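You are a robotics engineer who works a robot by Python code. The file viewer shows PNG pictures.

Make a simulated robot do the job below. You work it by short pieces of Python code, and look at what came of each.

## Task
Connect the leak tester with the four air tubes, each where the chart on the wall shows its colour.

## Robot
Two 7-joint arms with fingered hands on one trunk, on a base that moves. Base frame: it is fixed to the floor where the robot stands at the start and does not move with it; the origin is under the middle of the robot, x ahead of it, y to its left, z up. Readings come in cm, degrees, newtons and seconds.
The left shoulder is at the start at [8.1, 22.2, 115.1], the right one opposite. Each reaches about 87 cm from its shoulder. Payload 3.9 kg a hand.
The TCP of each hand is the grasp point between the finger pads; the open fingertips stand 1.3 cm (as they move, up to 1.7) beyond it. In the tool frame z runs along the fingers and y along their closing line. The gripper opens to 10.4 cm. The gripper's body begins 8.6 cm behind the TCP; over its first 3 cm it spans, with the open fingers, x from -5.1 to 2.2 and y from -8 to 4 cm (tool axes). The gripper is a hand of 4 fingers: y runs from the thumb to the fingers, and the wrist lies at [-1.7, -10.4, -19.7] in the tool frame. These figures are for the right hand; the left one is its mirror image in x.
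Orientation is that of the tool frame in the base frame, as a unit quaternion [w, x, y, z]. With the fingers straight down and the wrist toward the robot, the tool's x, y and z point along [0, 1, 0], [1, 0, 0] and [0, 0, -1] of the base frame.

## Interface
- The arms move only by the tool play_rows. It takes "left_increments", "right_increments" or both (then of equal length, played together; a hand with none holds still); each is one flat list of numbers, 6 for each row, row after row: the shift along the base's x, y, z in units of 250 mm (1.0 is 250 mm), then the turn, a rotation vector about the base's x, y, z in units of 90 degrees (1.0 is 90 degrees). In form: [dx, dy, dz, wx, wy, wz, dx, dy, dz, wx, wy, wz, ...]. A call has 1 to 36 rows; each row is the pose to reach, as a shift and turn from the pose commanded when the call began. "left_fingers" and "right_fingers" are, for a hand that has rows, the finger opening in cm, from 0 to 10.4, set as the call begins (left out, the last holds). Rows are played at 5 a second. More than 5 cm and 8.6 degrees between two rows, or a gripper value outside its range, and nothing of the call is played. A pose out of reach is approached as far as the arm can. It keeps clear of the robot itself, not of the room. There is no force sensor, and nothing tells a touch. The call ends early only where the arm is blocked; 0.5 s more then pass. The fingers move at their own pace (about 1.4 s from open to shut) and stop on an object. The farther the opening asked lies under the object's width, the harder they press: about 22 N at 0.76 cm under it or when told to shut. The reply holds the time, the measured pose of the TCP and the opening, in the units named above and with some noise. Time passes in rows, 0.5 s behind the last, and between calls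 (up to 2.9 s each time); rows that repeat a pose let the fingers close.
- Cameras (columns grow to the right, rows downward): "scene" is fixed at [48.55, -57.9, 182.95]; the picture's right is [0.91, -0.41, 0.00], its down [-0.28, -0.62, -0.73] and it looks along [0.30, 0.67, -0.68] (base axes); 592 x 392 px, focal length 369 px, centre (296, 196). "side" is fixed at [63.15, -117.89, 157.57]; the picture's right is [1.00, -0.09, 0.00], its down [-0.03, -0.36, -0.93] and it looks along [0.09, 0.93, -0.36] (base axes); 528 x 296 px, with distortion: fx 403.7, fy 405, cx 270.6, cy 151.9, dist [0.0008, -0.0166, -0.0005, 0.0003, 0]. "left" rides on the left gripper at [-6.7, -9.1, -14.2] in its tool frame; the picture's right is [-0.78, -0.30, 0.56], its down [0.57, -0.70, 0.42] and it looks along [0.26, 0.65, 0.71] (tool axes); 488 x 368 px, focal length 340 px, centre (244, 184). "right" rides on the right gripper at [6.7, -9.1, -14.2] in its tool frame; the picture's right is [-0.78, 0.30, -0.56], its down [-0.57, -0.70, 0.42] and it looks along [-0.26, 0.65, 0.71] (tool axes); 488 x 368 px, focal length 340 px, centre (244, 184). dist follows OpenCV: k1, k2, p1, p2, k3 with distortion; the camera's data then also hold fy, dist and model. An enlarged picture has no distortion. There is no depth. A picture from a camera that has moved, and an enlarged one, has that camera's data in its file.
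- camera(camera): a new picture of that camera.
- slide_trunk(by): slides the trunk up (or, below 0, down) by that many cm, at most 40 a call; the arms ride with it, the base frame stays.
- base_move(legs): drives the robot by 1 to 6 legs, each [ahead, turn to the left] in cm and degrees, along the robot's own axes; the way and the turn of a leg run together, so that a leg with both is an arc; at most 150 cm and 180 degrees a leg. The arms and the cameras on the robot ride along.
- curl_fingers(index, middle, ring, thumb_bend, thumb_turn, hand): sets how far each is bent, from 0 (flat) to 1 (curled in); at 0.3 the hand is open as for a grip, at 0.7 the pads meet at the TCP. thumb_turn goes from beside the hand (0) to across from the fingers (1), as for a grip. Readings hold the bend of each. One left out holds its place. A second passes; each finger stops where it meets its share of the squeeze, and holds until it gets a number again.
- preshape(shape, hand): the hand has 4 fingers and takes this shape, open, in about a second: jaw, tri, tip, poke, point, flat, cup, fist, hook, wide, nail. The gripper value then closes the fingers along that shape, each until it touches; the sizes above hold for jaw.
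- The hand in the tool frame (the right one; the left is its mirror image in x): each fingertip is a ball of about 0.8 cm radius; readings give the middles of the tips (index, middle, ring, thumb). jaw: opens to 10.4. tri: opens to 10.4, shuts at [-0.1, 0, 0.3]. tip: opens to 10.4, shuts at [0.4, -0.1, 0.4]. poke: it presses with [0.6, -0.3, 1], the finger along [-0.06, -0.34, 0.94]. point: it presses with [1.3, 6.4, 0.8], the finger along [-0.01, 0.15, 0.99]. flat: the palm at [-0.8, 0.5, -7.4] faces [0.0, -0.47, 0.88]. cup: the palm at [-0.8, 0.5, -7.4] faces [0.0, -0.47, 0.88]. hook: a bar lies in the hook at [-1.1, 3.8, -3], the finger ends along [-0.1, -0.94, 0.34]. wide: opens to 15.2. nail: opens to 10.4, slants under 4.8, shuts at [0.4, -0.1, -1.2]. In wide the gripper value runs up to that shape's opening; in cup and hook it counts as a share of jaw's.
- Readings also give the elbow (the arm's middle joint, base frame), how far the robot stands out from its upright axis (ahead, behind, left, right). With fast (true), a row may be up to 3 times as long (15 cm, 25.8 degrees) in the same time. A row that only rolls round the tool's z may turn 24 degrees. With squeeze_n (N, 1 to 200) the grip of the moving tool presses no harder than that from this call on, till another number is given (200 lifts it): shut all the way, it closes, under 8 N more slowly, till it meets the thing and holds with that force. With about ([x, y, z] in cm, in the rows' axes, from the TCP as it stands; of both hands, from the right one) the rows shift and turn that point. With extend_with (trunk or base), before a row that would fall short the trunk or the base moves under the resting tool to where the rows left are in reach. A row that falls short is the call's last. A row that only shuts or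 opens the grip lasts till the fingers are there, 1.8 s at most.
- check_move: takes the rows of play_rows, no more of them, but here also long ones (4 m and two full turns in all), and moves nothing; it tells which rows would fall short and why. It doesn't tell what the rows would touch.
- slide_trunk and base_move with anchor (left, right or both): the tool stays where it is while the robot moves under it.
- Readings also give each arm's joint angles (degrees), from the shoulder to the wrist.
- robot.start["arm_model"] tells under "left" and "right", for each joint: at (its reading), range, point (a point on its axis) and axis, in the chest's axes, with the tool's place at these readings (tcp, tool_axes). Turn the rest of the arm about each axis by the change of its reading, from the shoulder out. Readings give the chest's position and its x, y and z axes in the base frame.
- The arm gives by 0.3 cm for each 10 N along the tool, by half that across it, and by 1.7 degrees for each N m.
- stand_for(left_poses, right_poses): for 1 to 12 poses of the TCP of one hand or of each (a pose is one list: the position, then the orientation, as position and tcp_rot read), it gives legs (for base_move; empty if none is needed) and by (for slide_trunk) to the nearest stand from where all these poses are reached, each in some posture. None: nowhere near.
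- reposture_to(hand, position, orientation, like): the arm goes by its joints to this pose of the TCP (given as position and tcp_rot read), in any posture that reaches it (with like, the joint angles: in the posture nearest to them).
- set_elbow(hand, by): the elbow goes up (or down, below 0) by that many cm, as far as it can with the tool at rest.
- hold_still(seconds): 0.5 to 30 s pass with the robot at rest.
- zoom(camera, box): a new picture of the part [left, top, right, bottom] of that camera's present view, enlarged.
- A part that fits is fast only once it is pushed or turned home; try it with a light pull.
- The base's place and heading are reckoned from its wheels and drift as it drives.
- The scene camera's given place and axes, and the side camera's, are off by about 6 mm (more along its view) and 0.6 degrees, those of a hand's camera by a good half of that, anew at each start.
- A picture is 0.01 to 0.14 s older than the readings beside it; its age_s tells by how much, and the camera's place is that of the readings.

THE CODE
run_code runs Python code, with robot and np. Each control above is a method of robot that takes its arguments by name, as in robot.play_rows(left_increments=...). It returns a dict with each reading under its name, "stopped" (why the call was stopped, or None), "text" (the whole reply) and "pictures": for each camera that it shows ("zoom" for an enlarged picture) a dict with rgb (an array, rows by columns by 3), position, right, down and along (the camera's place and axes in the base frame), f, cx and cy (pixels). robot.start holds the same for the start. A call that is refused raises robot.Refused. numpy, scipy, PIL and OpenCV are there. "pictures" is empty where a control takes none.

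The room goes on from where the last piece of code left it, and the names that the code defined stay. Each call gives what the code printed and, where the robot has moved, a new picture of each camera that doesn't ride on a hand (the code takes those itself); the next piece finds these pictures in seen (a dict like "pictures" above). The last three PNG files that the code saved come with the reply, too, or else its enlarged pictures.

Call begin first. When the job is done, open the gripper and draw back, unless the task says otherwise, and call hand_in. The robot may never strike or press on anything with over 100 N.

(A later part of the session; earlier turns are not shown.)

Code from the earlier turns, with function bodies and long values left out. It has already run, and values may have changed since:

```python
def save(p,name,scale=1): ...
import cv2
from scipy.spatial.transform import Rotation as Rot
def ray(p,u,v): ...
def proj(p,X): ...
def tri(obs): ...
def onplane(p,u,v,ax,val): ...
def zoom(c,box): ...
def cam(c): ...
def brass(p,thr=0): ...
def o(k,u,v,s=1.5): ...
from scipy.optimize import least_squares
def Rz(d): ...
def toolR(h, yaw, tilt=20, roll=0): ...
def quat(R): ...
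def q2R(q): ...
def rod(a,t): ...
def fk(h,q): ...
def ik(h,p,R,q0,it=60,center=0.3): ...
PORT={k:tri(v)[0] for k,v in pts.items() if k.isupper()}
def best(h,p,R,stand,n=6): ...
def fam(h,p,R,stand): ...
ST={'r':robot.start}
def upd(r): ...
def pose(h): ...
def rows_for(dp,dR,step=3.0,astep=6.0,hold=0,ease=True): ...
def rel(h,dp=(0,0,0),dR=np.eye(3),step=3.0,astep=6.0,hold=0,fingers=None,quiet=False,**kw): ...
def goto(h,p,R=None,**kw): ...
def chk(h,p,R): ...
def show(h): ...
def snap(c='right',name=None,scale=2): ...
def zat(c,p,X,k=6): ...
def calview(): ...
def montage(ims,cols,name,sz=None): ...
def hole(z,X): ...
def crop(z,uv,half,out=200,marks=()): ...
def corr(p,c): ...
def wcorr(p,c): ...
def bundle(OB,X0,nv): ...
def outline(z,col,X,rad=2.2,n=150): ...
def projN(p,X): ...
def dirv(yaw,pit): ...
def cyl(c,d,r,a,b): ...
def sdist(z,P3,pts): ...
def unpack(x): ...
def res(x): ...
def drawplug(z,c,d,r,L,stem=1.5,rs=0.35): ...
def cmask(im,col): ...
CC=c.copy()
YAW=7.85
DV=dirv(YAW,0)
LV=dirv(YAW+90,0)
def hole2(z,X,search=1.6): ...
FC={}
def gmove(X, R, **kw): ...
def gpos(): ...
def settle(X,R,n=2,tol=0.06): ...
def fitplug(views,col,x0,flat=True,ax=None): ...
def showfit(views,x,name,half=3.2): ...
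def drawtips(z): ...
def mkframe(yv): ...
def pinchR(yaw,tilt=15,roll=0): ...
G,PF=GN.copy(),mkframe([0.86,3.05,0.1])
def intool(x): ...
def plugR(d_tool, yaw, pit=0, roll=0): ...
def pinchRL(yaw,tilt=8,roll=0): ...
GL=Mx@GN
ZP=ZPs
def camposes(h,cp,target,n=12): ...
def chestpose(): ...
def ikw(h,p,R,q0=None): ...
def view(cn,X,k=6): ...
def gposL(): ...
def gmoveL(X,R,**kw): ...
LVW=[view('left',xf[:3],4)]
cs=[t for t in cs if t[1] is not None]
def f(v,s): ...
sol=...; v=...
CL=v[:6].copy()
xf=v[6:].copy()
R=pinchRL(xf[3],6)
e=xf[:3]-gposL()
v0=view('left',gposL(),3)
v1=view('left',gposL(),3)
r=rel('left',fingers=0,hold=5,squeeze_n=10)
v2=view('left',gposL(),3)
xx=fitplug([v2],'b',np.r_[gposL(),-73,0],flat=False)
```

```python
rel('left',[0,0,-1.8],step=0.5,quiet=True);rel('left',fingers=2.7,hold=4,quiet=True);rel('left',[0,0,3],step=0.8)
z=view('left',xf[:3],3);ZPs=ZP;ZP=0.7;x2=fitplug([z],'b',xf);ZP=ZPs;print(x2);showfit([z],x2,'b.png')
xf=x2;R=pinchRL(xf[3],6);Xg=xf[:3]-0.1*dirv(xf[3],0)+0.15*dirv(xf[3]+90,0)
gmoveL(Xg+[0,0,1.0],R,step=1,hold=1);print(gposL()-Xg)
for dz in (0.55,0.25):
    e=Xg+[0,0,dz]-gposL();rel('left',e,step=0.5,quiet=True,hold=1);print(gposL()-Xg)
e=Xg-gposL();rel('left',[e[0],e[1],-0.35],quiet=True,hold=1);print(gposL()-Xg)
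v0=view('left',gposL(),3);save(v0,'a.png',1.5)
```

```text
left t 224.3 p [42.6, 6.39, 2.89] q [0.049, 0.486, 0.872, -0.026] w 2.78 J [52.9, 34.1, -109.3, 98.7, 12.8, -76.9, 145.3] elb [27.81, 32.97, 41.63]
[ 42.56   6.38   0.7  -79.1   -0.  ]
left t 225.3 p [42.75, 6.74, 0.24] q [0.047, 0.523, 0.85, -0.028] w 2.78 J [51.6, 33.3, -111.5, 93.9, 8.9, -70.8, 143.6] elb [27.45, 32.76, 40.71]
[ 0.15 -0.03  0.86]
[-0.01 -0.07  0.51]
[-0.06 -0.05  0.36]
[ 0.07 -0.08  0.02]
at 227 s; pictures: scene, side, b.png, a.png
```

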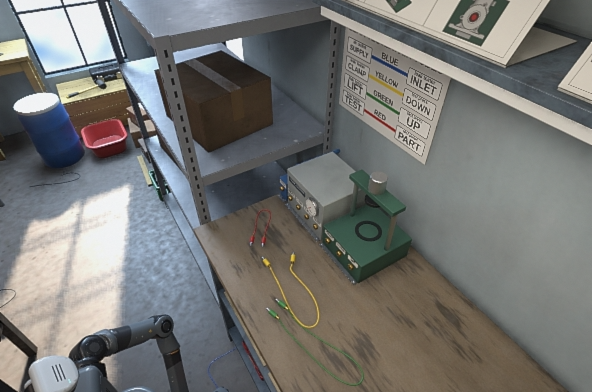

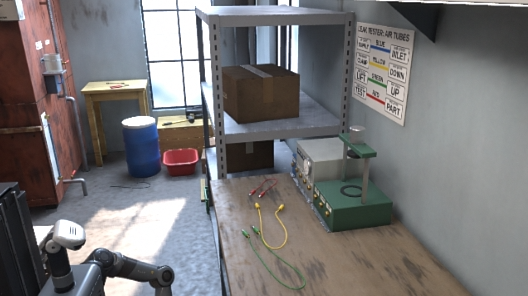

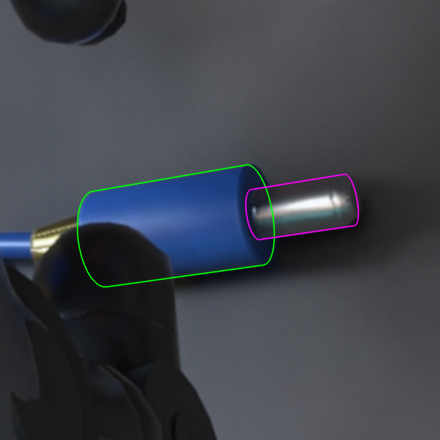

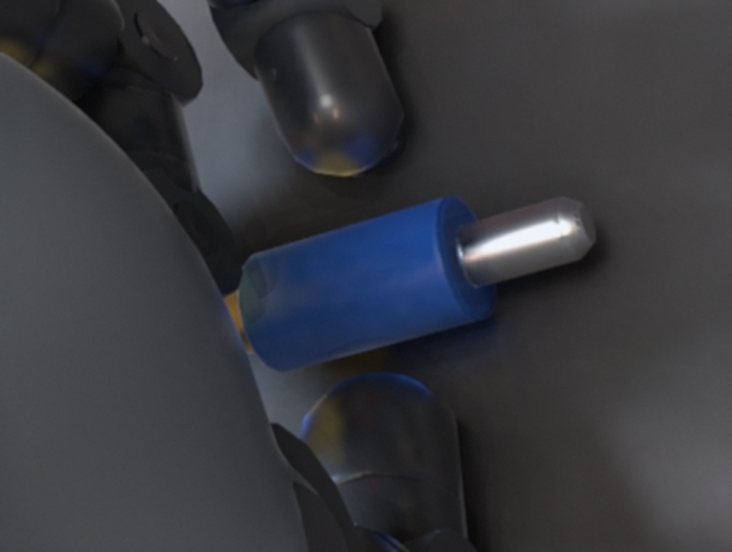

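```python
r=rel('left',fingers=0,hold=6,squeeze_n=5);print(gposL(),r['left_fingertips'])
v1=view('left',gposL(),3)
r=rel('left',[0,0,2.4],step=0.6);r=rel('left',fingers=0,hold=5,squeeze_n=9);print(r['left_fingertips'])
v2=view('left',gposL(),3)
r=rel('left',[-1,-5,10],step=1.2);print(r['left_fingertips'])
v3=view('left',gposL(),3);montage([v['rgb'] for v in (v1,v2,v3)],3,'a.png');save(corr(zoom('scene',[170,312,290,392]),FC['scene']),'b.png')
```

```text
left t 229.1 p [42.66, 6.66, -0.62] q [0.047, 0.523, 0.85, -0.028] w 0.93 J [50.8, 32.6, -111.6, 92.4, 8.4, -70.1, 143.8] elb [27.21, 32.43, 40.47]
[42.75  6.39  0.7 ] [[-0.82, 0.87, -1.14], [1.09, -0.38, -5.5], [2.96, -0.54, -6.27], [-0.06, -1.65, -1.44]]
left t 230.2 p [42.71, 6.92, 1.77] q [0.047, 0.523, 0.85, -0.028] w 0.88 J [53.0, 35.3, -111.2, 97.9, 9.6, -72.5, 143.2] elb [27.49, 33.26, 41.44]
left t 231.7 p [42.71, 6.91, 1.74] q [0.047, 0.523, 0.85, -0.028] w 0.71 J [52.9, 35.3, -111.2, 97.8, 9.6, -72.5, 143.2] elb [27.49, 33.26, 41.44]
[[-0.79, 0.83, -1.16], [1.13, -0.21, -5.72], [2.97, -0.48, -6.4], [0.03, -1.63, -1.43]]
left t 234.1 p [41.76, 1.86, 11.77] q [0.047, 0.523, 0.85, -0.028] w 0.73 J [59.3, 35.9, -104.3, 112.9, 18.0, -86.4, 139.3] elb [29.77, 32.61, 44.59]
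[[-0.79, 0.83, -1.16], [1.13, -0.21, -5.72], [2.97, -0.48, -6.4], [0.03, -1.63, -1.43]]
at 234 s; pictures: scene, side, a.png, b.png
```

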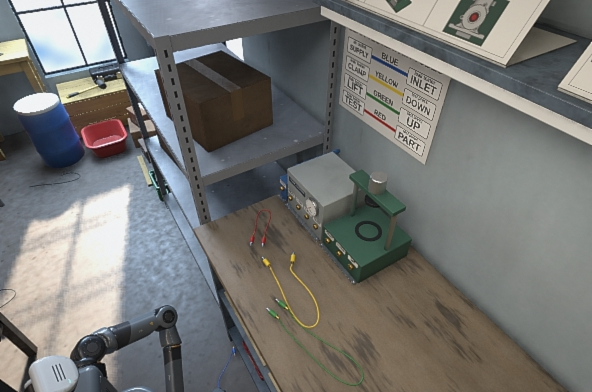

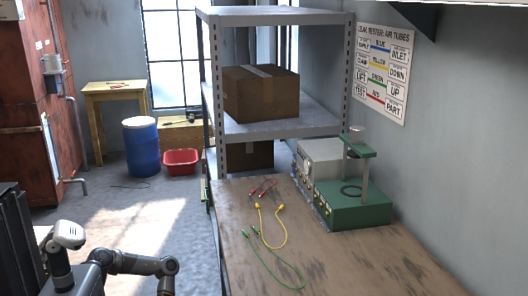

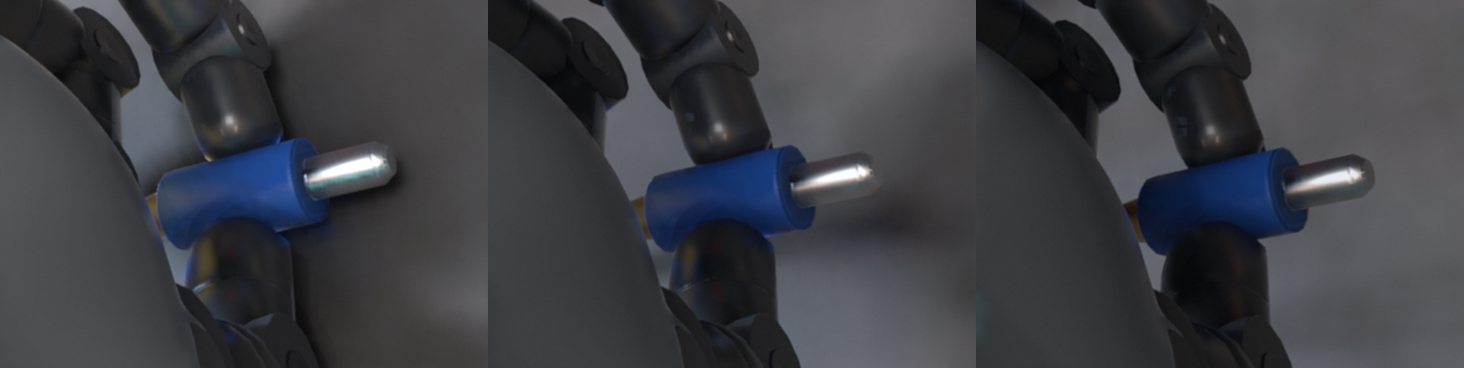

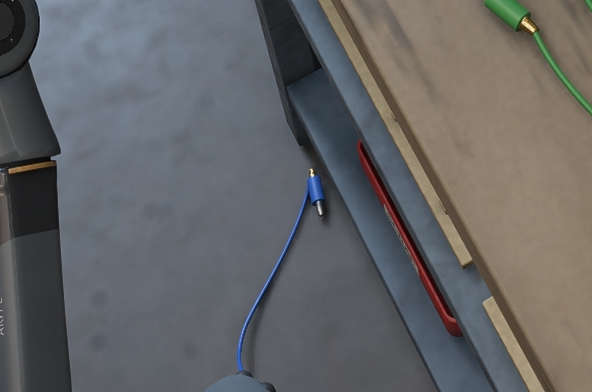

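```python
r=rel('left',[0,4,14],step=1.2)
r=upd(robot.slide_trunk(by=25));show('left')
v1=view('left',gposL(),3)
r=upd(robot.slide_trunk(by=39));show('left');show('right')
v2=view('left',gposL(),3);montage([v['rgb'] for v in (v1,v2)],2,'a.png');print(r['left_fingertips'],r['chest position'])
```

```text
left t 237.4 p [41.83, 5.8, 25.74] q [0.047, 0.523, 0.85, -0.028] w 0.73 J [67.8, 53.0, -93.9, 135.7, 30.0, -94.1, 132.9] elb [29.12, 38.63, 52.22]
left t 241.3 p [41.97, 5.71, 50.6] q [0.047, 0.523, 0.85, -0.028] w 0.72 J [68.7, 53.2, -94.4, 135.9, 30.6, -93.9, 133.3] elb [29.16, 38.75, 77.53]
left t 247.9 p [41.87, 5.84, 89.63] q [0.047, 0.523, 0.85, -0.028] w 0.65 J [68.4, 53.0, -94.6, 135.5, 30.1, -93.7, 133.3] elb [29.6, 38.6, 116.78]
right t 247.9 p [41.14, -30.18, 120.14] q [0.001, 0.708, 0.706, 0.002] w 2.95 J [115.5, 119.8, -90.2, 121.5, -81.0, 73.5, -153.1] elb [2.95, -49.69, 130.38]
[[-0.79, 0.83, -1.16], [1.13, -0.21, -5.72], [2.97, -0.48, -6.4], [-0.02, -1.56, -1.24]] [-2.94, 0.13, 120.27]
at 249 s; pictures: scene, side, a.png
```

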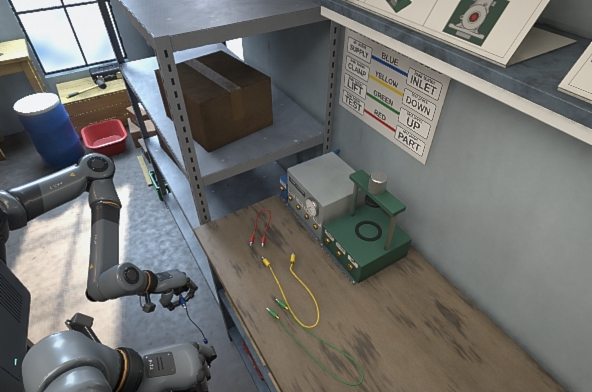

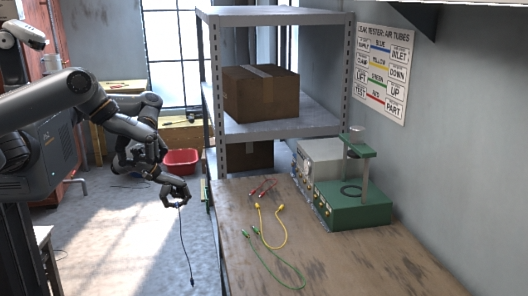

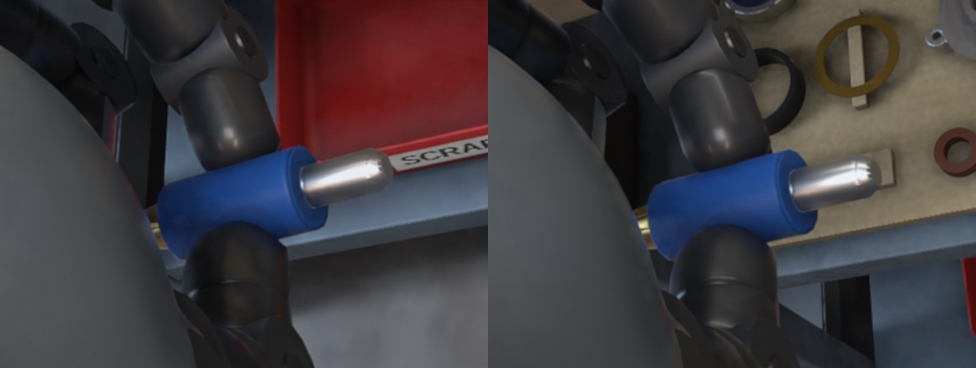

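```python
r=upd(robot.slide_trunk(by=20));show('left')
R=pose('left')[1]
chk('left',[48,8,125.5],R)
r=goto('left',[48,8,125.5],step=1.5)
chk('left',[64,17,125.5],R)
v2=view('left',gposL(),3);save(v2,'a.png')
```

```text
left t 255.6 p [41.95, 5.91, 109.64] q [0.047, 0.523, 0.85, -0.028] w 0.65 J [68.7, 53.2, -94.7, 135.8, 30.4, -93.7, 133.4] elb [29.21, 38.63, 136.98]
every row is in reach
left fingertips at the last pose, as now bent (base frame): [[48.9, 7.7, 126.8], [46.9, 9.3, 131.1], [45.8, 11.0, 131.6], [46.4, 7.2, 126.8]]
left t 259.1 p [48.02, 7.87, 125.7] q [0.047, 0.523, 0.85, -0.028] w 0.65 J [81.2, 63.8, -74.0, 135.6, 57.3, -95.3, 117.6] elb [28.07, 40.53, 145.43]
every row is in reach
left fingertips at the last pose, as now bent (base frame): [[64.9, 16.8, 126.5], [62.9, 18.5, 130.9], [61.7, 20.1, 131.4], [62.5, 16.5, 126.7]]
at 261 s; pictures: scene, side, a.png
```

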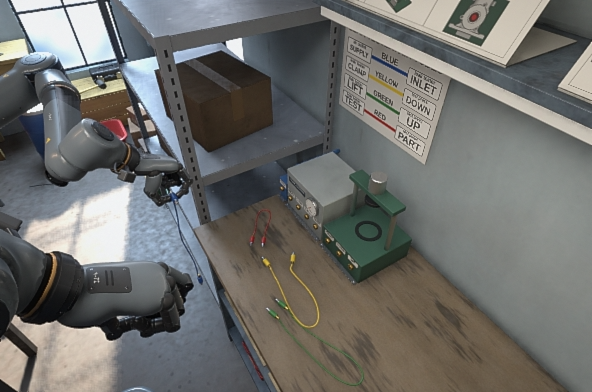

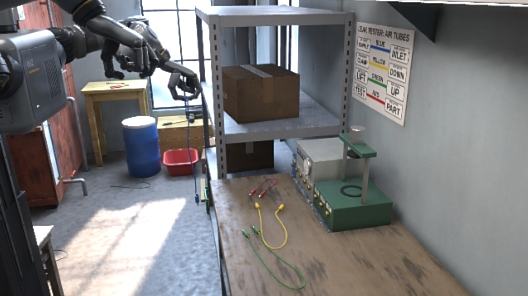

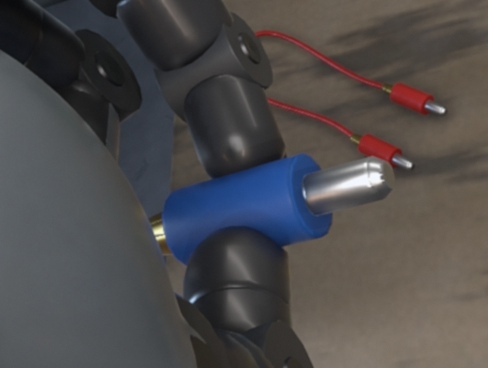

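```python
r=goto('left',[63.5,17,125.5],step=1.0,hold=3)
a=view('scene',np.array([63,20,89.]));b=view('side',np.array([63,20,89.]));montage([a['rgb'],b['rgb'],view('left',gposL(),3)['rgb']],3,'a.png')
def blobs(z,col,minpx=60):
    m=cmask(z['rgb'],col);sc=z['f']/max(10,np.linalg.norm(np.array([70,15,85])-z['position']));k=max(3,int(0.6*sc))|1
    m=cv2.morphologyEx(cv2.morphologyEx(m,cv2.MORPH_CLOSE,np.ones((3,3),np.uint8)),cv2.MORPH_OPEN,cv2.getStructuringElement(cv2.MORPH_ELLIPSE,(k,k)))
    n,l,st,c=cv2.connectedComponentsWithStats(m);return [(c[i]+0.5,st[i,4]) for i in range(1,n) if st[i,4]>minpx]
print(blobs(a,'b'),blobs(b,'b'))
```

```text
left t 268.4 p [63.32, 16.98, 125.4] q [0.047, 0.523, 0.85, -0.028] w 0.66 J [79.4, 64.0, -75.3, 106.6, 56.4, -77.5, 93.9] elb [27.72, 40.98, 144.16]
[(array([310.4 , 165.45]), np.int32(709))] [(array([283.19, 129.59]), np.int32(697))]
at 272 s; pictures: scene, side, a.png
```

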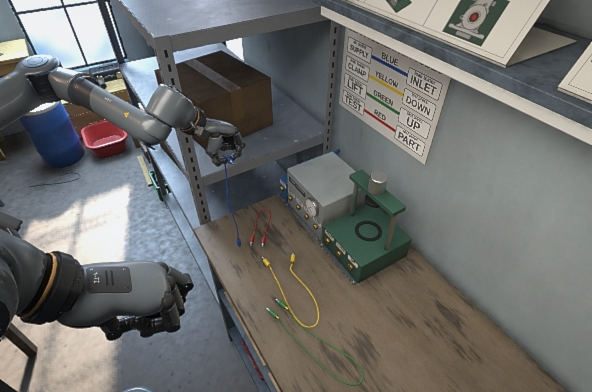

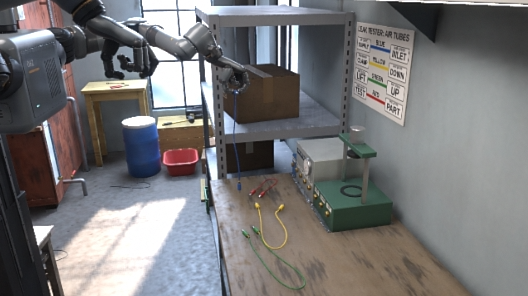

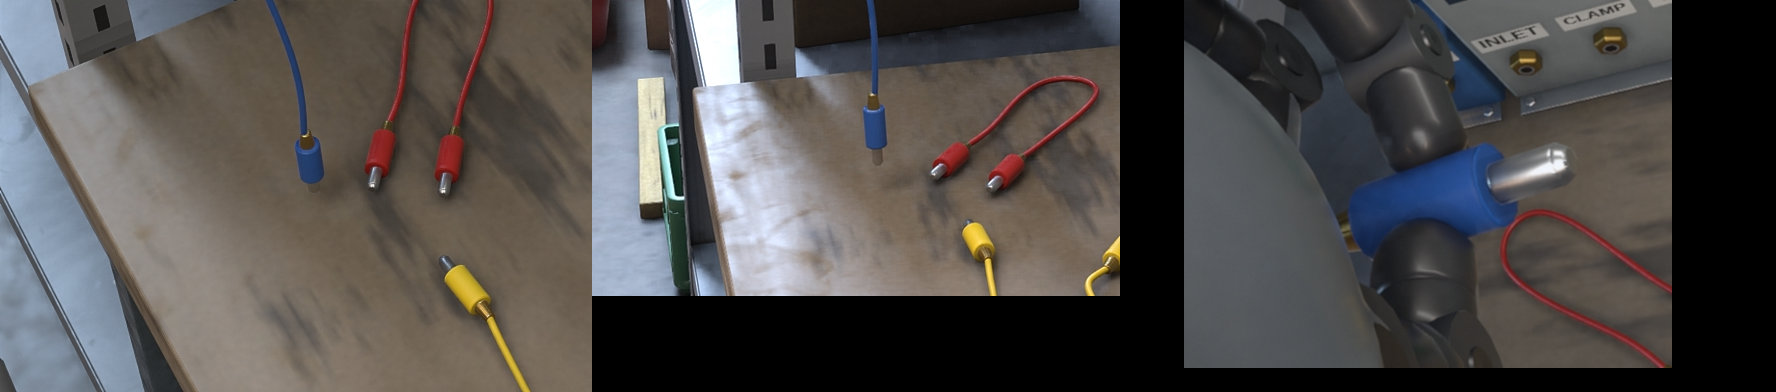

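```python
print(tri([(a,310.4,165.45),(b,283.19,129.59)]))
rel('left',[-0.5,0,-3.6],step=0.6)
rel('left',[0.3,-6,-1.5],step=0.8)
rel('left',[0.5,-5,-4],step=0.8)
rel('left',[0.5,-3,-7],step=1.0)
a=view('scene',np.array([63,15,89.]),4);b=view('side',np.array([63,15,89.]),4);montage([a['rgb'],b['rgb'],view('left',gposL(),3)['rgb']],3,'a.png')
```

```text
(array([63.37, 21.8 , 88.62]), array([0.12, 0.12]))
left t 274.0 p [62.91, 16.98, 121.8] q [0.047, 0.523, 0.85, -0.028] w 0.58 J [77.8, 63.8, -78.6, 107.5, 53.3, -74.8, 96.8] elb [27.59, 41.17, 143.03]
left t 276.3 p [63.14, 11.02, 120.27] q [0.047, 0.523, 0.85, -0.028] w 0.65 J [78.6, 54.1, -79.2, 103.5, 51.0, -78.6, 101.3] elb [30.84, 37.44, 141.59]
left t 278.9 p [63.76, 5.99, 116.23] q [0.047, 0.523, 0.85, -0.028] w 0.65 J [77.5, 43.9, -82.2, 96.4, 47.0, -78.0, 105.5] elb [32.36, 33.39, 139.63]
left t 281.0 p [64.16, 2.98, 109.16] q [0.047, 0.523, 0.85, -0.028] w 0.62 J [74.0, 35.0, -86.6, 87.1, 41.9, -73.7, 109.1] elb [33.29, 29.56, 135.83]
at 282 s; pictures: scene, side, a.png
```

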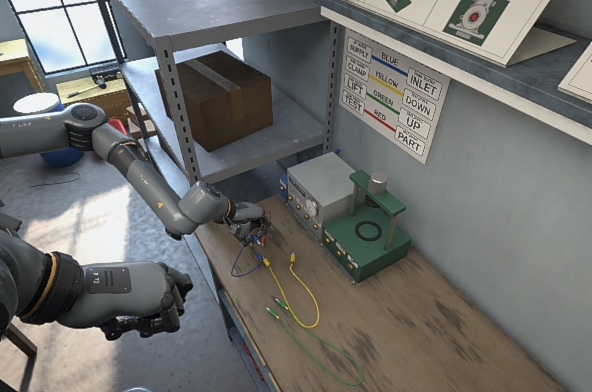

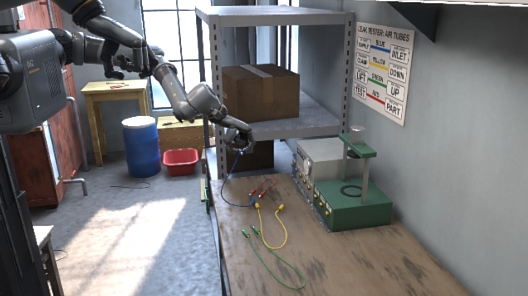

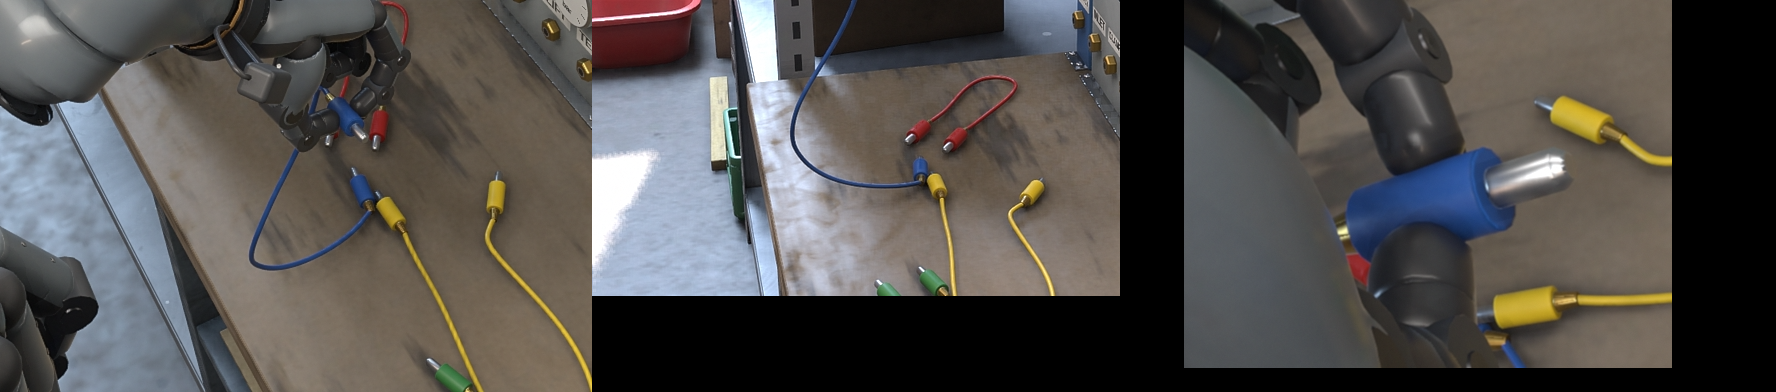

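```python
r=upd(robot.slide_trunk(by=-22,anchor='left'));show('left');print(r['chest position'])
R=pinchRL(-35,0)
chk('left',[65,7,92],R)
gmoveL([65,7,95],R,step=1.5,astep=4)
gmoveL([64.5,7,87.5],R,step=1.0)
a=view('scene',np.array([63,12,86.]),4);b=view('side',np.array([63,12,86.]),4);montage([a['rgb'],b['rgb'],view('left',gposL(),3)['rgb']],3,'a.png')
```

```text
left t 285.2 p [64.2, 3.17, 109.35] q [0.047, 0.523, 0.85, -0.028] w 0.63 J [90.3, 42.4, -73.6, 92.9, 60.0, -88.9, 98.0] elb [33.49, 30.45, 124.13]
[-2.81, -0.02, 118.39]
every row is in reach
left fingertips at the last pose, as now bent (base frame): [[65.9, 7.4, 93.1], [63.7, 6.9, 97.6], [61.8, 7.3, 98.2], [64.4, 5.5, 93.2]]
left t 288.3 p [64.64, 7.17, 93.55] q [0.006, 0.171, 0.985, 0.017] w 0.66 J [83.4, 23.1, -83.4, 67.4, 60.5, -103.6, 130.4] elb [35.04, 22.64, 116.96]
left t 290.5 p [64.14, 6.94, 86.26] q [0.009, 0.166, 0.986, 0.011] w 0.66 J [77.4, 18.8, -85.9, 62.4, 56.6, -98.0, 132.8] elb [34.5, 21.47, 113.35]
at 290 s; pictures: scene, side, a.png
```

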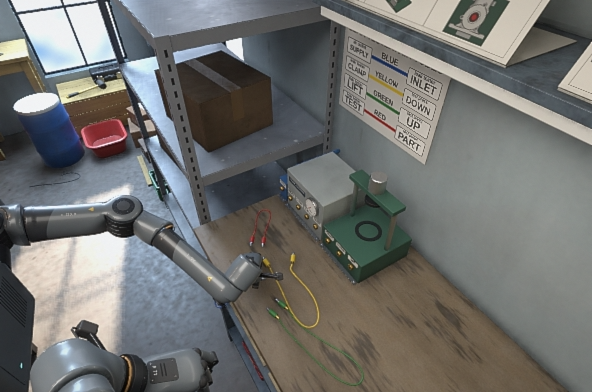

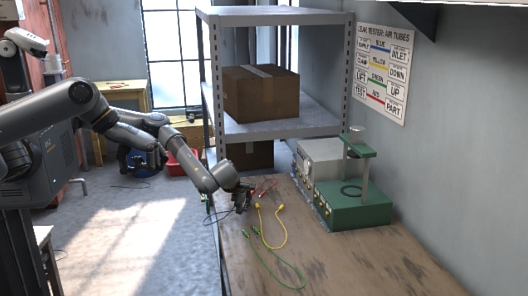

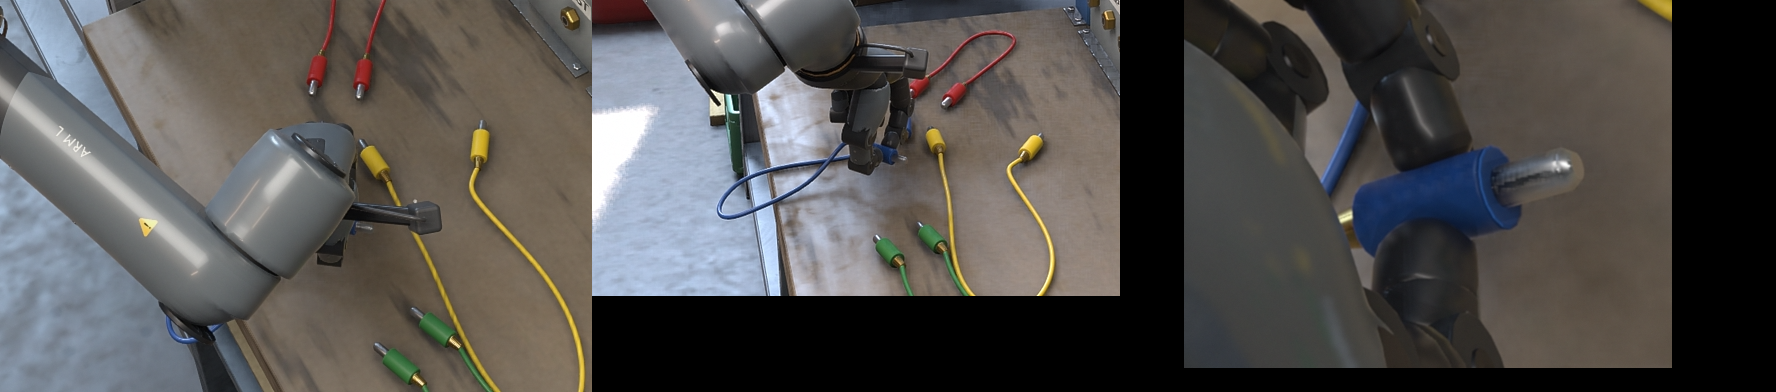

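```python
rel('left',[1.0,0,-1.4],step=0.5);rel('left',[0,0,85.05-gposL()[2]],step=0.4);print(gposL())
rel('left',fingers=1.7,hold=4);v1=view('left',gposL(),3)
rel('left',fingers=2.7,hold=6);v2=view('left',gposL(),3)
rel('left',[0,0,3],step=0.6);rel('left',[-3,0,10],step=2)
a=view('scene',np.array([63,12,86.]),4);b=view('side',np.array([63,12,86.]),4);montage([v1['rgb'],v2['rgb'],a['rgb'],b['rgb']],2,'a.png')
```

```text
left t 291.6 p [65.15, 7.08, 84.82] q [0.008, 0.166, 0.986, 0.013] w 0.66 J [76.8, 15.9, -86.8, 56.3, 56.2, -95.3, 130.7] elb [34.05, 20.31, 112.23]
left t 292.6 p [65.09, 7.02, 83.94] q [0.009, 0.166, 0.986, 0.012] w 0.66 J [76.1, 14.9, -87.3, 54.8, 55.8, -94.3, 130.7] elb [34.12, 20.0, 111.99]
[65.45  6.82 85.22]
left t 294.6 p [65.07, 7.01, 83.94] q [0.009, 0.166, 0.986, 0.012] w 1.75 J [76.1, 14.9, -87.3, 54.8, 55.8, -94.3, 130.7] elb [34.12, 20.0, 111.99]
left t 296.4 p [65.07, 7.0, 83.94] q [0.009, 0.166, 0.986, 0.012] w 2.61 J [76.1, 14.9, -87.3, 54.8, 55.8, -94.3, 130.7] elb [34.12, 20.0, 111.99]
left t 297.9 p [64.83, 7.13, 86.8] q [0.009, 0.166, 0.986, 0.012] w 2.61 J [77.7, 18.0, -85.4, 59.8, 56.3, -97.5, 131.1] elb [34.66, 21.01, 113.34]
left t 299.6 p [62.07, 7.05, 96.85] q [0.006, 0.162, 0.987, 0.013] w 2.61 J [87.0, 28.7, -84.0, 78.0, 66.2, -107.1, 135.9] elb [35.0, 24.56, 119.95]
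at 300 s; pictures: scene, side, a.png
```

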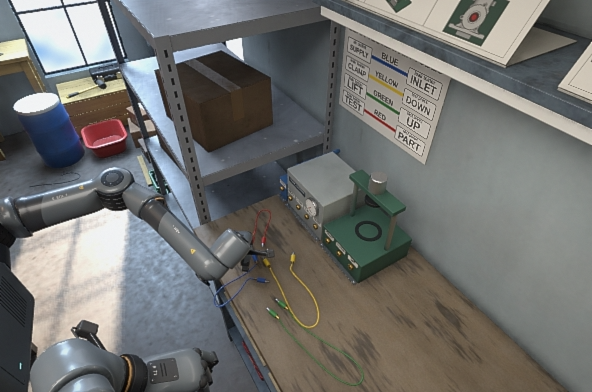

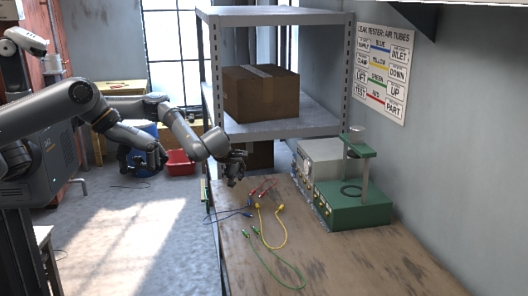

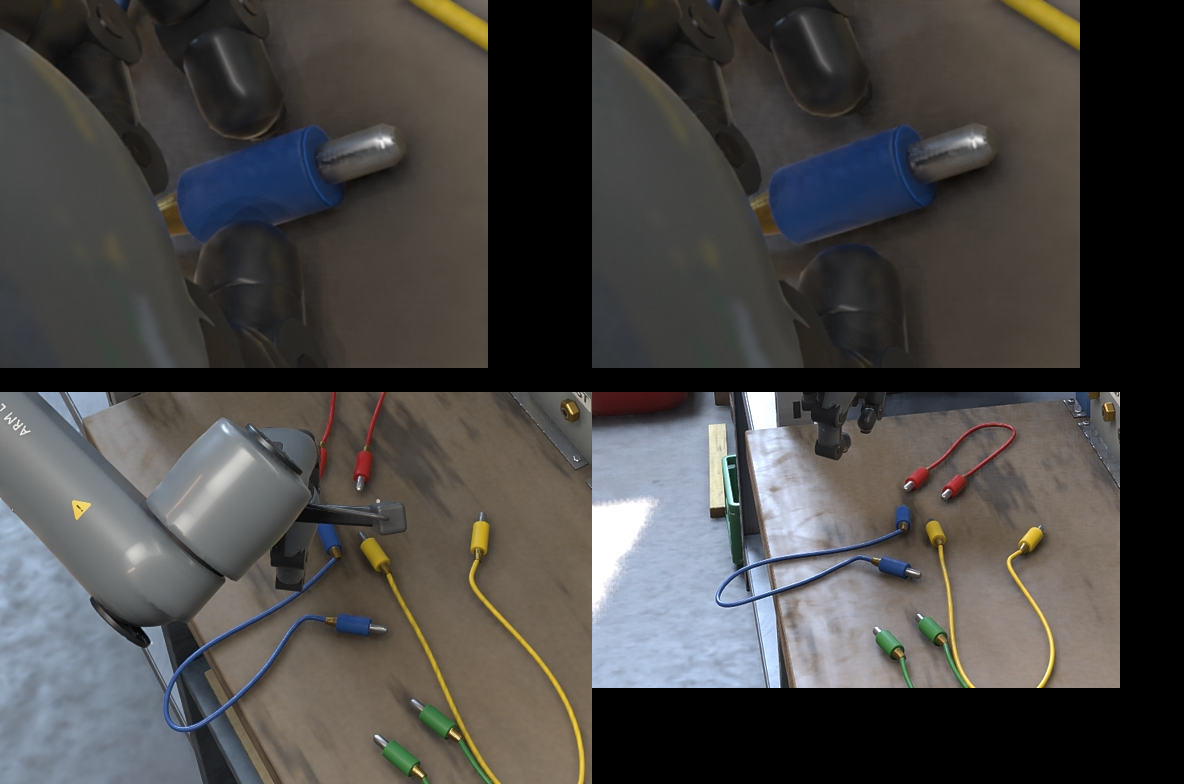

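```python
Rl=Rot.from_euler('y',15,degrees=True).as_matrix()@toolR('left',-90,0,0)
goto('left',[42,18,100],toolR('left',-70,0,0),step=3)
chk('left',[29,40,80],Rl)
goto('left',[29,40,80],Rl,step=3)
print(ST['r']['stands out'])
```

```text
left t 302.6 p [42.98, 17.58, 99.72] q [0.002, 0.562, 0.827, 0.001] w 2.61 J [25.6, 48.9, -33.0, 144.0, 24.0, -115.0, 78.7] elb [18.19, 42.14, 101.3]
every row is in reach
left fingertips at the last pose, as now bent (base frame): [[31.2, 39.2, 80.6], [29.9, 41.2, 84.6], [29.7, 43.1, 85.5], [27.2, 40.1, 81.9]]
left t 305.3 p [28.92, 40.06, 79.91] q [-0.093, 0.7, 0.702, -0.093] w 2.61 J [-27.3, 15.0, 16.0, 134.0, 26.2, -88.5, -7.2] elb [-7.57, 29.96, 92.45]
[50.4, 23.5, 45.5, 56.8]
at 305 s; pictures: scene, side
```

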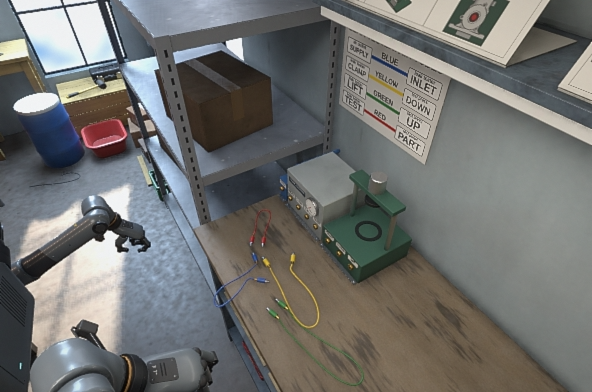

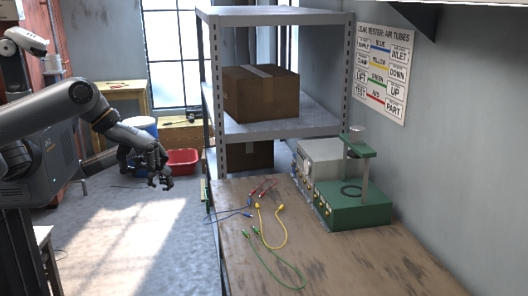

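```python
def gp(X,R): return (np.array(X,float)-R@G,R)
poses={k:gp(PORT[k]-1.5*DV,pinchR(YAW,13,rl)) for k,rl in (('SUPPLY',35),('INLET',28),('CLAMP',20),('LIFT',15),('TEST',20),('PART',5),('DOWN',10),('UP',10))}
poses.update({'A':gp([65,7,ZP],pinchR(-33,13)),'Aup':gp([65,7,ZP+12],pinchR(-33,13)),'y1':gp([78,11,ZP],pinchR(62,13)),'B':gp([67,18,ZP],pinchR(85,13)),'y2':gp([69,13,ZP],pinchR(102,13)),'r1':gp([71.6,22.3,ZP],pinchR(242,13)),'g1':gp([66,-3,ZP],pinchR(112,13))})
for stand in [(16,11,36,116),(19,13,36,116),(18,15,25,116)]:
    print(stand)
    for k,(p,R) in poses.items():
        b=fam('right',p,R,stand)
        print('  ',k,[(int(m),q.round().astype(int).tolist(),pp[3].round().tolist(),pp[5].round().tolist()) for m,q,pp in b[:1]])
```

```text
(16, 11, 36, 116)
   SUPPLY [(33, [82, 34, -85, 35, -82, 81, -25], [63.0, 10.0, 116.0], [81.0, 39.0, 110.0])]
   INLET [(31, [83, 43, -90, 46, -83, 84, -23], [64.0, 6.0, 117.0], [81.0, 35.0, 110.0])]
   CLAMP [(27, [84, 48, -95, 51, -85, 87, -22], [65.0, 4.0, 119.0], [82.0, 32.0, 110.0])]
   LIFT [(26, [85, 54, -97, 58, -88, 89, -22], [65.0, 1.0, 120.0], [82.0, 29.0, 109.0])]
   TEST [(30, [80, 67, -92, 68, -89, 85, -25], [65.0, -6.0, 120.0], [83.0, 21.0, 110.0])]
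   PART [(23, [83, 69, -100, 69, -96, 91, -25], [65.0, -6.0, 121.0], [84.0, 19.0, 108.0])]
   DOWN [(27, [76, 80, -92, 74, -97, 87, -31], [63.0, -12.0, 121.0], [85.0, 11.0, 109.0])]
   UP [(30, [69, 87, -87, 75, -99, 85, -37], [61.0, -16.0, 121.0], [85.0, 5.0, 109.0])]
   A [(20, [75, 77, -100, 102, -79, 94, 35], [63.0, -11.0, 120.0], [68.0, 18.0, 103.0])]
   Aup [(10, [92, 86, -103, 108, -70, 105, 35], [61.0, -14.0, 126.0], [68.0, 18.0, 115.0])]
   y1 [(32, [70, 86, -89, 112, -128, 77, -43], [61.0, -15.0, 121.0], [67.0, 13.0, 103.0])]
   B [(15, [76, 81, -95, 128, -135, 78, -42], [63.0, -13.0, 121.0], [56.0, 16.0, 103.0])]
   y2 [(12, [38, 99, -60, 132, -139, 59, -69], [57.0, -22.0, 120.0], [59.0, 7.0, 103.0])]
   r1 [(35, [59, 63, -77, 67, -52, 79, 89], [64.0, -7.0, 112.0], [83.0, 20.0, 103.0])]
   g1 [(8, [62, 134, -106, 136, -141, 19, -91], [43.0, -27.0, 129.0], [57.0, -10.0, 103.0])]
(19, 13, 36, 116)
   SUPPLY [(36, [82, 43, -87, 53, -82, 79, -16], [67.0, 8.0, 117.0], [81.0, 39.0, 110.0])]
   INLET [(32, [83, 50, -91, 60, -83, 82, -16], [68.0, 5.0, 119.0], [81.0, 35.0, 110.0])]
   CLAMP [(28, [85, 55, -95, 65, -85, 86, -16], [68.0, 3.0, 120.0], [82.0, 32.0, 110.0])]
   LIFT [(26, [85, 61, -97, 70, -88, 88, -17], [68.0, -0.0, 121.0], [82.0, 29.0, 109.0])]
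   TEST [(30, [78, 73, -91, 78, -90, 85, -20], [67.0, -7.0, 121.0], [83.0, 21.0, 110.0])]
   PART [(23, [82, 75, -99, 79, -97, 92, -21], [67.0, -7.0, 122.0], [84.0, 19.0, 108.0])]
   DOWN [(27, [73, 87, -89, 84, -99, 87, -28], [64.0, -13.0, 121.0], [85.0, 11.0, 109.0])]
   UP [(30, [64, 94, -82, 84, -100, 85, -34], [62.0, -17.0, 122.0], [85.0, 5.0, 109.0])]
   A [(21, [71, 81, -97, 109, -81, 94, 39], [65.0, -11.0, 120.0], [68.0, 18.0, 103.0])]
   Aup [(9, [88, 91, -99, 116, -71, 105, 38], [63.0, -14.0, 125.0], [68.0, 18.0, 115.0])]
   y1 [(24, [66, 91, -87, 119, -130, 78, -40], [63.0, -15.0, 121.0], [67.0, 13.0, 103.0])]
   B [(8, [74, 83, -95, 135, -138, 80, -39], [65.0, -12.0, 121.0], [56.0, 16.0, 103.0])]
   y2 [(5, [29, 103, -53, 138, -142, 58, -65], [58.0, -21.0, 122.0], [59.0, 7.0, 103.0])]
   r1 [(39, [55, 69, -74, 78, -54, 76, 92], [66.0, -8.0, 113.0], [83.0, 20.0, 103.0])]
   g1 [(5, [66, 142, -114, 139, -140, 16, -99], [42.0, -26.0, 129.0], [57.0, -10.0, 103.0])]
(18, 15, 25, 116)
   SUPPLY [(31, [85, 23, -86, 33, -82, 81, -26], [62.0, 11.0, 116.0], [81.0, 39.0, 110.0])]
   INLET [(31, [86, 32, -91, 44, -83, 84, -24], [63.0, 7.0, 117.0], [81.0, 35.0, 110.0])]
   CLAMP [(28, [88, 37, -96, 50, -85, 87, -23], [64.0, 4.0, 119.0], [82.0, 32.0, 110.0])]
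   LIFT [(26, [88, 44, -98, 56, -87, 88, -24], [64.0, 1.0, 120.0], [82.0, 29.0, 109.0])]
   TEST [(30, [84, 56, -94, 66, -89, 84, -26], [64.0, -5.0, 120.0], [83.0, 21.0, 110.0])]
   PART [(24, [87, 58, -102, 67, -95, 90, -27], [64.0, -6.0, 121.0], [84.0, 19.0, 108.0])]
   DOWN [(28, [82, 69, -96, 72, -97, 86, -32], [62.0, -12.0, 121.0], [85.0, 11.0, 109.0])]
   UP [(30, [78, 76, -92, 73, -100, 85, -38], [61.0, -15.0, 121.0], [85.0, 5.0, 109.0])]
   A [(21, [81, 67, -104, 101, -79, 94, 34], [63.0, -11.0, 120.0], [68.0, 18.0, 103.0])]
   Aup [(12, [99, 75, -108, 107, -69, 103, 32], [60.0, -13.0, 127.0], [68.0, 18.0, 115.0])]
   y1 [(33, [78, 77, -95, 111, -128, 76, -44], [61.0, -15.0, 121.0], [67.0, 13.0, 103.0])]
   B [(16, [83, 71, -100, 128, -136, 76, -43], [62.0, -12.0, 121.0], [56.0, 16.0, 103.0])]
   y2 [(12, [46, 91, -65, 131, -140, 60, -76], [55.0, -23.0, 118.0], [59.0, 7.0, 103.0])]
   r1 [(34, [65, 53, -81, 65, -54, 81, 88], [63.0, -7.0, 112.0], [83.0, 20.0, 103.0])]
   g1 [(10, [51, 125, -90, 134, -136, 18, -96], [42.0, -27.0, 129.0], [57.0, -10.0, 103.0])]
at 305 s; pictures: none, as the robot has not moved
```

```python
r=upd(robot.base_move(legs=[[4.5,0],[0,37],[19,0]]));print(r['robot x, y, heading'],r['chest position']);show('right')
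PORTW={k:v.copy() for k,v in PORT.items()};W2R=[np.eye(3),np.zeros(3)];YAWW=YAW
def w2r(z):
    q=dict(z);q['position']=W2R[0]@z['position']+W2R[1]
    for k in('right','down','along'):q[k]=W2R[0]@z[k]
    return q
def fixc(cn,z): return w2r(corr(z,FC[cn])) if cn in FC else corr(z,CC if cn=='right' else CL)
def view(cn,X,k=6):
    p=cam(cn)
    if cn in FC: p=dict(fixc(cn,p))
    z=zat(cn,p,X,k)
    return None if z is None else fixc(cn,z)
REG=[]
def regview(keys=None):
    p=fixc('right',cam('right'));ims=[]
    for k in (keys or PORT):
        z=zat('right',p,PORT[k])
        if z is None: continue
        z=fixc('right',z);uv=proj(z,PORT[k])
        if not(25<uv[0]<463 and 25<uv[1]<343): continue
        h,s=hole2(z,PORT[k],1.3);im=crop(z,h,70,150,[(h,(0,255,0)),(uv,(255,0,0))]);cv2.putText(im,f'{k} {s:.0f}',(2,14),0,0.5,(255,255,255),1);ims.append(im)
        REG.append((k,z,h,s))
    return ims
R=pinchR(85,15,-10)
chk('right',[73,14,101],R)
gmove([73,14,101],R,hold=2);ims=regview()
gmove([77,14,98],pinchR(50,30,0),hold=2);ims+=regview()
montage(ims,7,'a.png')
```

```text
[17.27, 11.37, 37.2] [17.26, 11.69, 118.26]
right t 309.5 p [70.64, 14.07, 117.97] q [-0.001, 0.448, 0.894, 0.0] w 2.95 J [114.4, 119.8, -89.1, 121.6, -80.8, 73.4, -153.1] elb [51.8, -24.43, 128.08]
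every row is in reach
right fingertips at the last pose, as now bent (base frame): [[74.9, 13.7, 102.8], [71.3, 11.9, 105.1], [70.2, 10.2, 105.2], [70.5, 14.5, 102.1]]
right t 312.0 p [73.21, 13.8, 99.8] q [-0.033, 0.807, 0.567, 0.162] w 2.94 J [93.6, 107.5, -95.6, 138.8, -128.7, 77.5, -58.4] elb [56.31, -20.66, 128.77]
right t 314.2 p [77.21, 14.2, 96.77] q [-0.129, 0.924, 0.28, 0.227] w 2.94 J [92.8, 95.7, -100.3, 126.1, -122.5, 81.8, -21.9] elb [60.47, -16.46, 128.71]
at 314 s; pictures: scene, side, a.png
```

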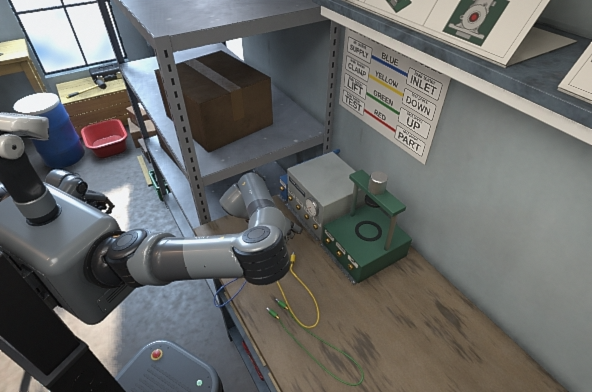

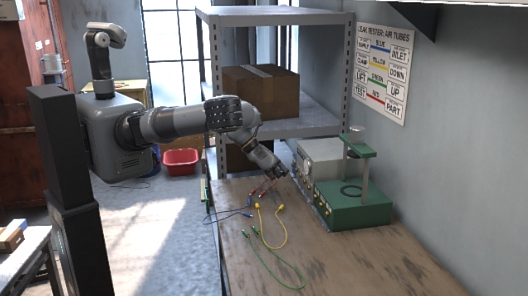

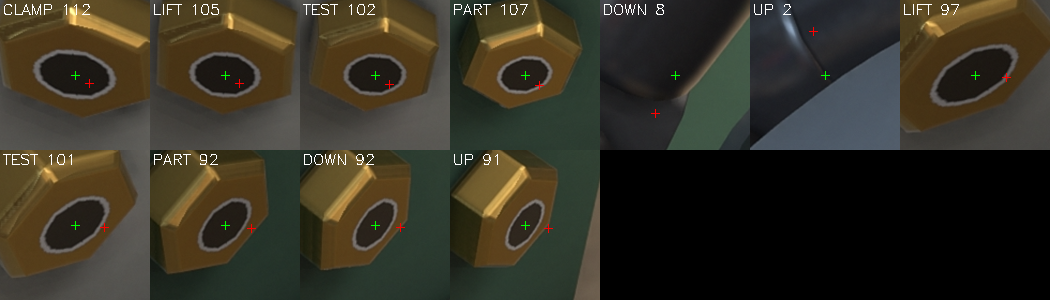

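```python
def register(zs=0.02):
    global PORT,YAW,DV,LV
    obs=[t for t in REG if t[3]>55];c0=np.array([88,17,0.])
    def T(v): Rw=Rz(v[3]);return Rw,c0-Rw@c0+v[:3]
    def f(v):
        Rw,t=T(v);return np.concatenate([[v[2]/zs]]+[(proj(z,Rw@PORTW[k]+t)-h)/(z['f']/np.linalg.norm(PORTW[k]-z['position']))/0.02 for k,z,h,s in obs])
    sol=least_squares(f,np.zeros(4));W2R[0],W2R[1]=T(sol.x);print('reg',sol.x,'res cm',sol.fun[1:]*0.02)
    PORT={k:W2R[0]@v+W2R[1] for k,v in PORTW.items()};YAW=YAWW+sol.x[3];DV=dirv(YAW,0);LV=dirv(YAW+90,0)
register(0.05)
def findplug(col,guess):
    # guess: [x,y,yaw]; hover 4.5 cm over it and fit
    x=np.array([guess[0],guess[1],ZP,guess[2],0.]);z=view('right',x[:3],3);x=fitplug([z],col,x);return x,z
gmove([78,11,90],pinchR(62,13),fingers=2.7,hold=1)
x,z=findplug('y',[78,11,62]);print(x);showfit([z],x,'a.png')
```

```text
reg [ 0.23  0.25 -0.05  0.24] res cm [-0.01 -0.03 -0.01 -0.03 -0.01 -0.03 -0.02 -0.02  0.05  0.03  0.04  0.01  0.02  0.02  0.    0.01 -0.02  0.  ]
right t 315.7 p [77.79, 11.12, 88.39] q [-0.059, 0.914, 0.389, 0.1] w 2.74 J [89.0, 90.3, -108.1, 117.1, -123.2, 75.1, -40.3] elb [61.79, -14.35, 127.0]
[78.05 11.47 84.82 61.42 -0.  ]
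at 316 s; pictures: scene, side, a.png
```

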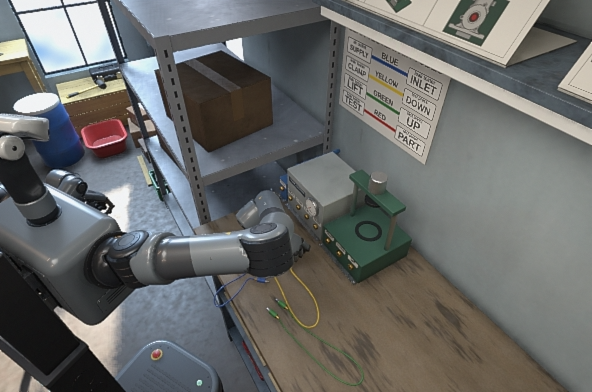

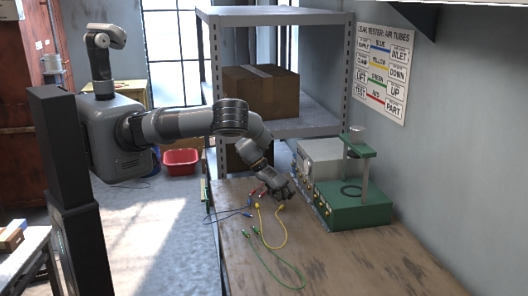

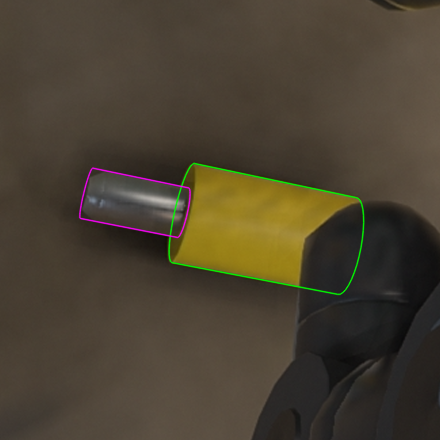

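```python
def pick(x,col,tilt=13,back=0.2,sq=11,name='a.png'):
    R=pinchR(x[3],tilt);Xg=x[:3]-back*dirv(x[3],0)-0.12*dirv(x[3]+90,0)
    gmove(Xg+[0,0,1.6],R,step=1,hold=1,quiet=True);gmove(Xg+[0,0,1.3],R,step=1,hold=1,quiet=True);print('pick',gpos()-Xg)
    for dz in (0.6,0.25):
        rel('right',Xg+[0,0,dz]-gpos(),step=0.5,quiet=True,hold=1)
    e=Xg-gpos();rel('right',[e[0],e[1],min(-0.2,e[2]-0.12)],quiet=True,hold=1);print('down',gpos()-Xg)
    v0=view('right',gpos(),3)
    r=rel('right',fingers=0,hold=6,squeeze_n=5,quiet=True)
    v1=view('right',gpos(),3)
    rel('right',[0,0,1.6],step=0.6,quiet=True);r=rel('right',fingers=0,hold=4,squeeze_n=sq,quiet=True)
    v2=view('right',gpos(),3);montage([v['rgb'] for v in (v0,v1,v2)],3,name)
    xx=fitplug([v2],col,np.r_[gpos(),x[3],0],flat=False);print('held',xx,intool(xx),r['right_gripper_width'],r['right_fingertips'][0],r['right_fingertips'][3])
    return xx
xx=pick(x,'y')
```

```text
pick [ 0.1  -0.09  1.11]
down [ 0.07 -0.07  0.12]
held [77.91 11.43 86.46 68.69  1.25] (array([ 0.43, -0.31, -1.33]), array([ 0.9, -0.4,  0.2])) 0.64 [0.8, 0.76, -1.16] [-0.14, -1.49, -1.33]
at 323 s; pictures: scene, side, a.png
```

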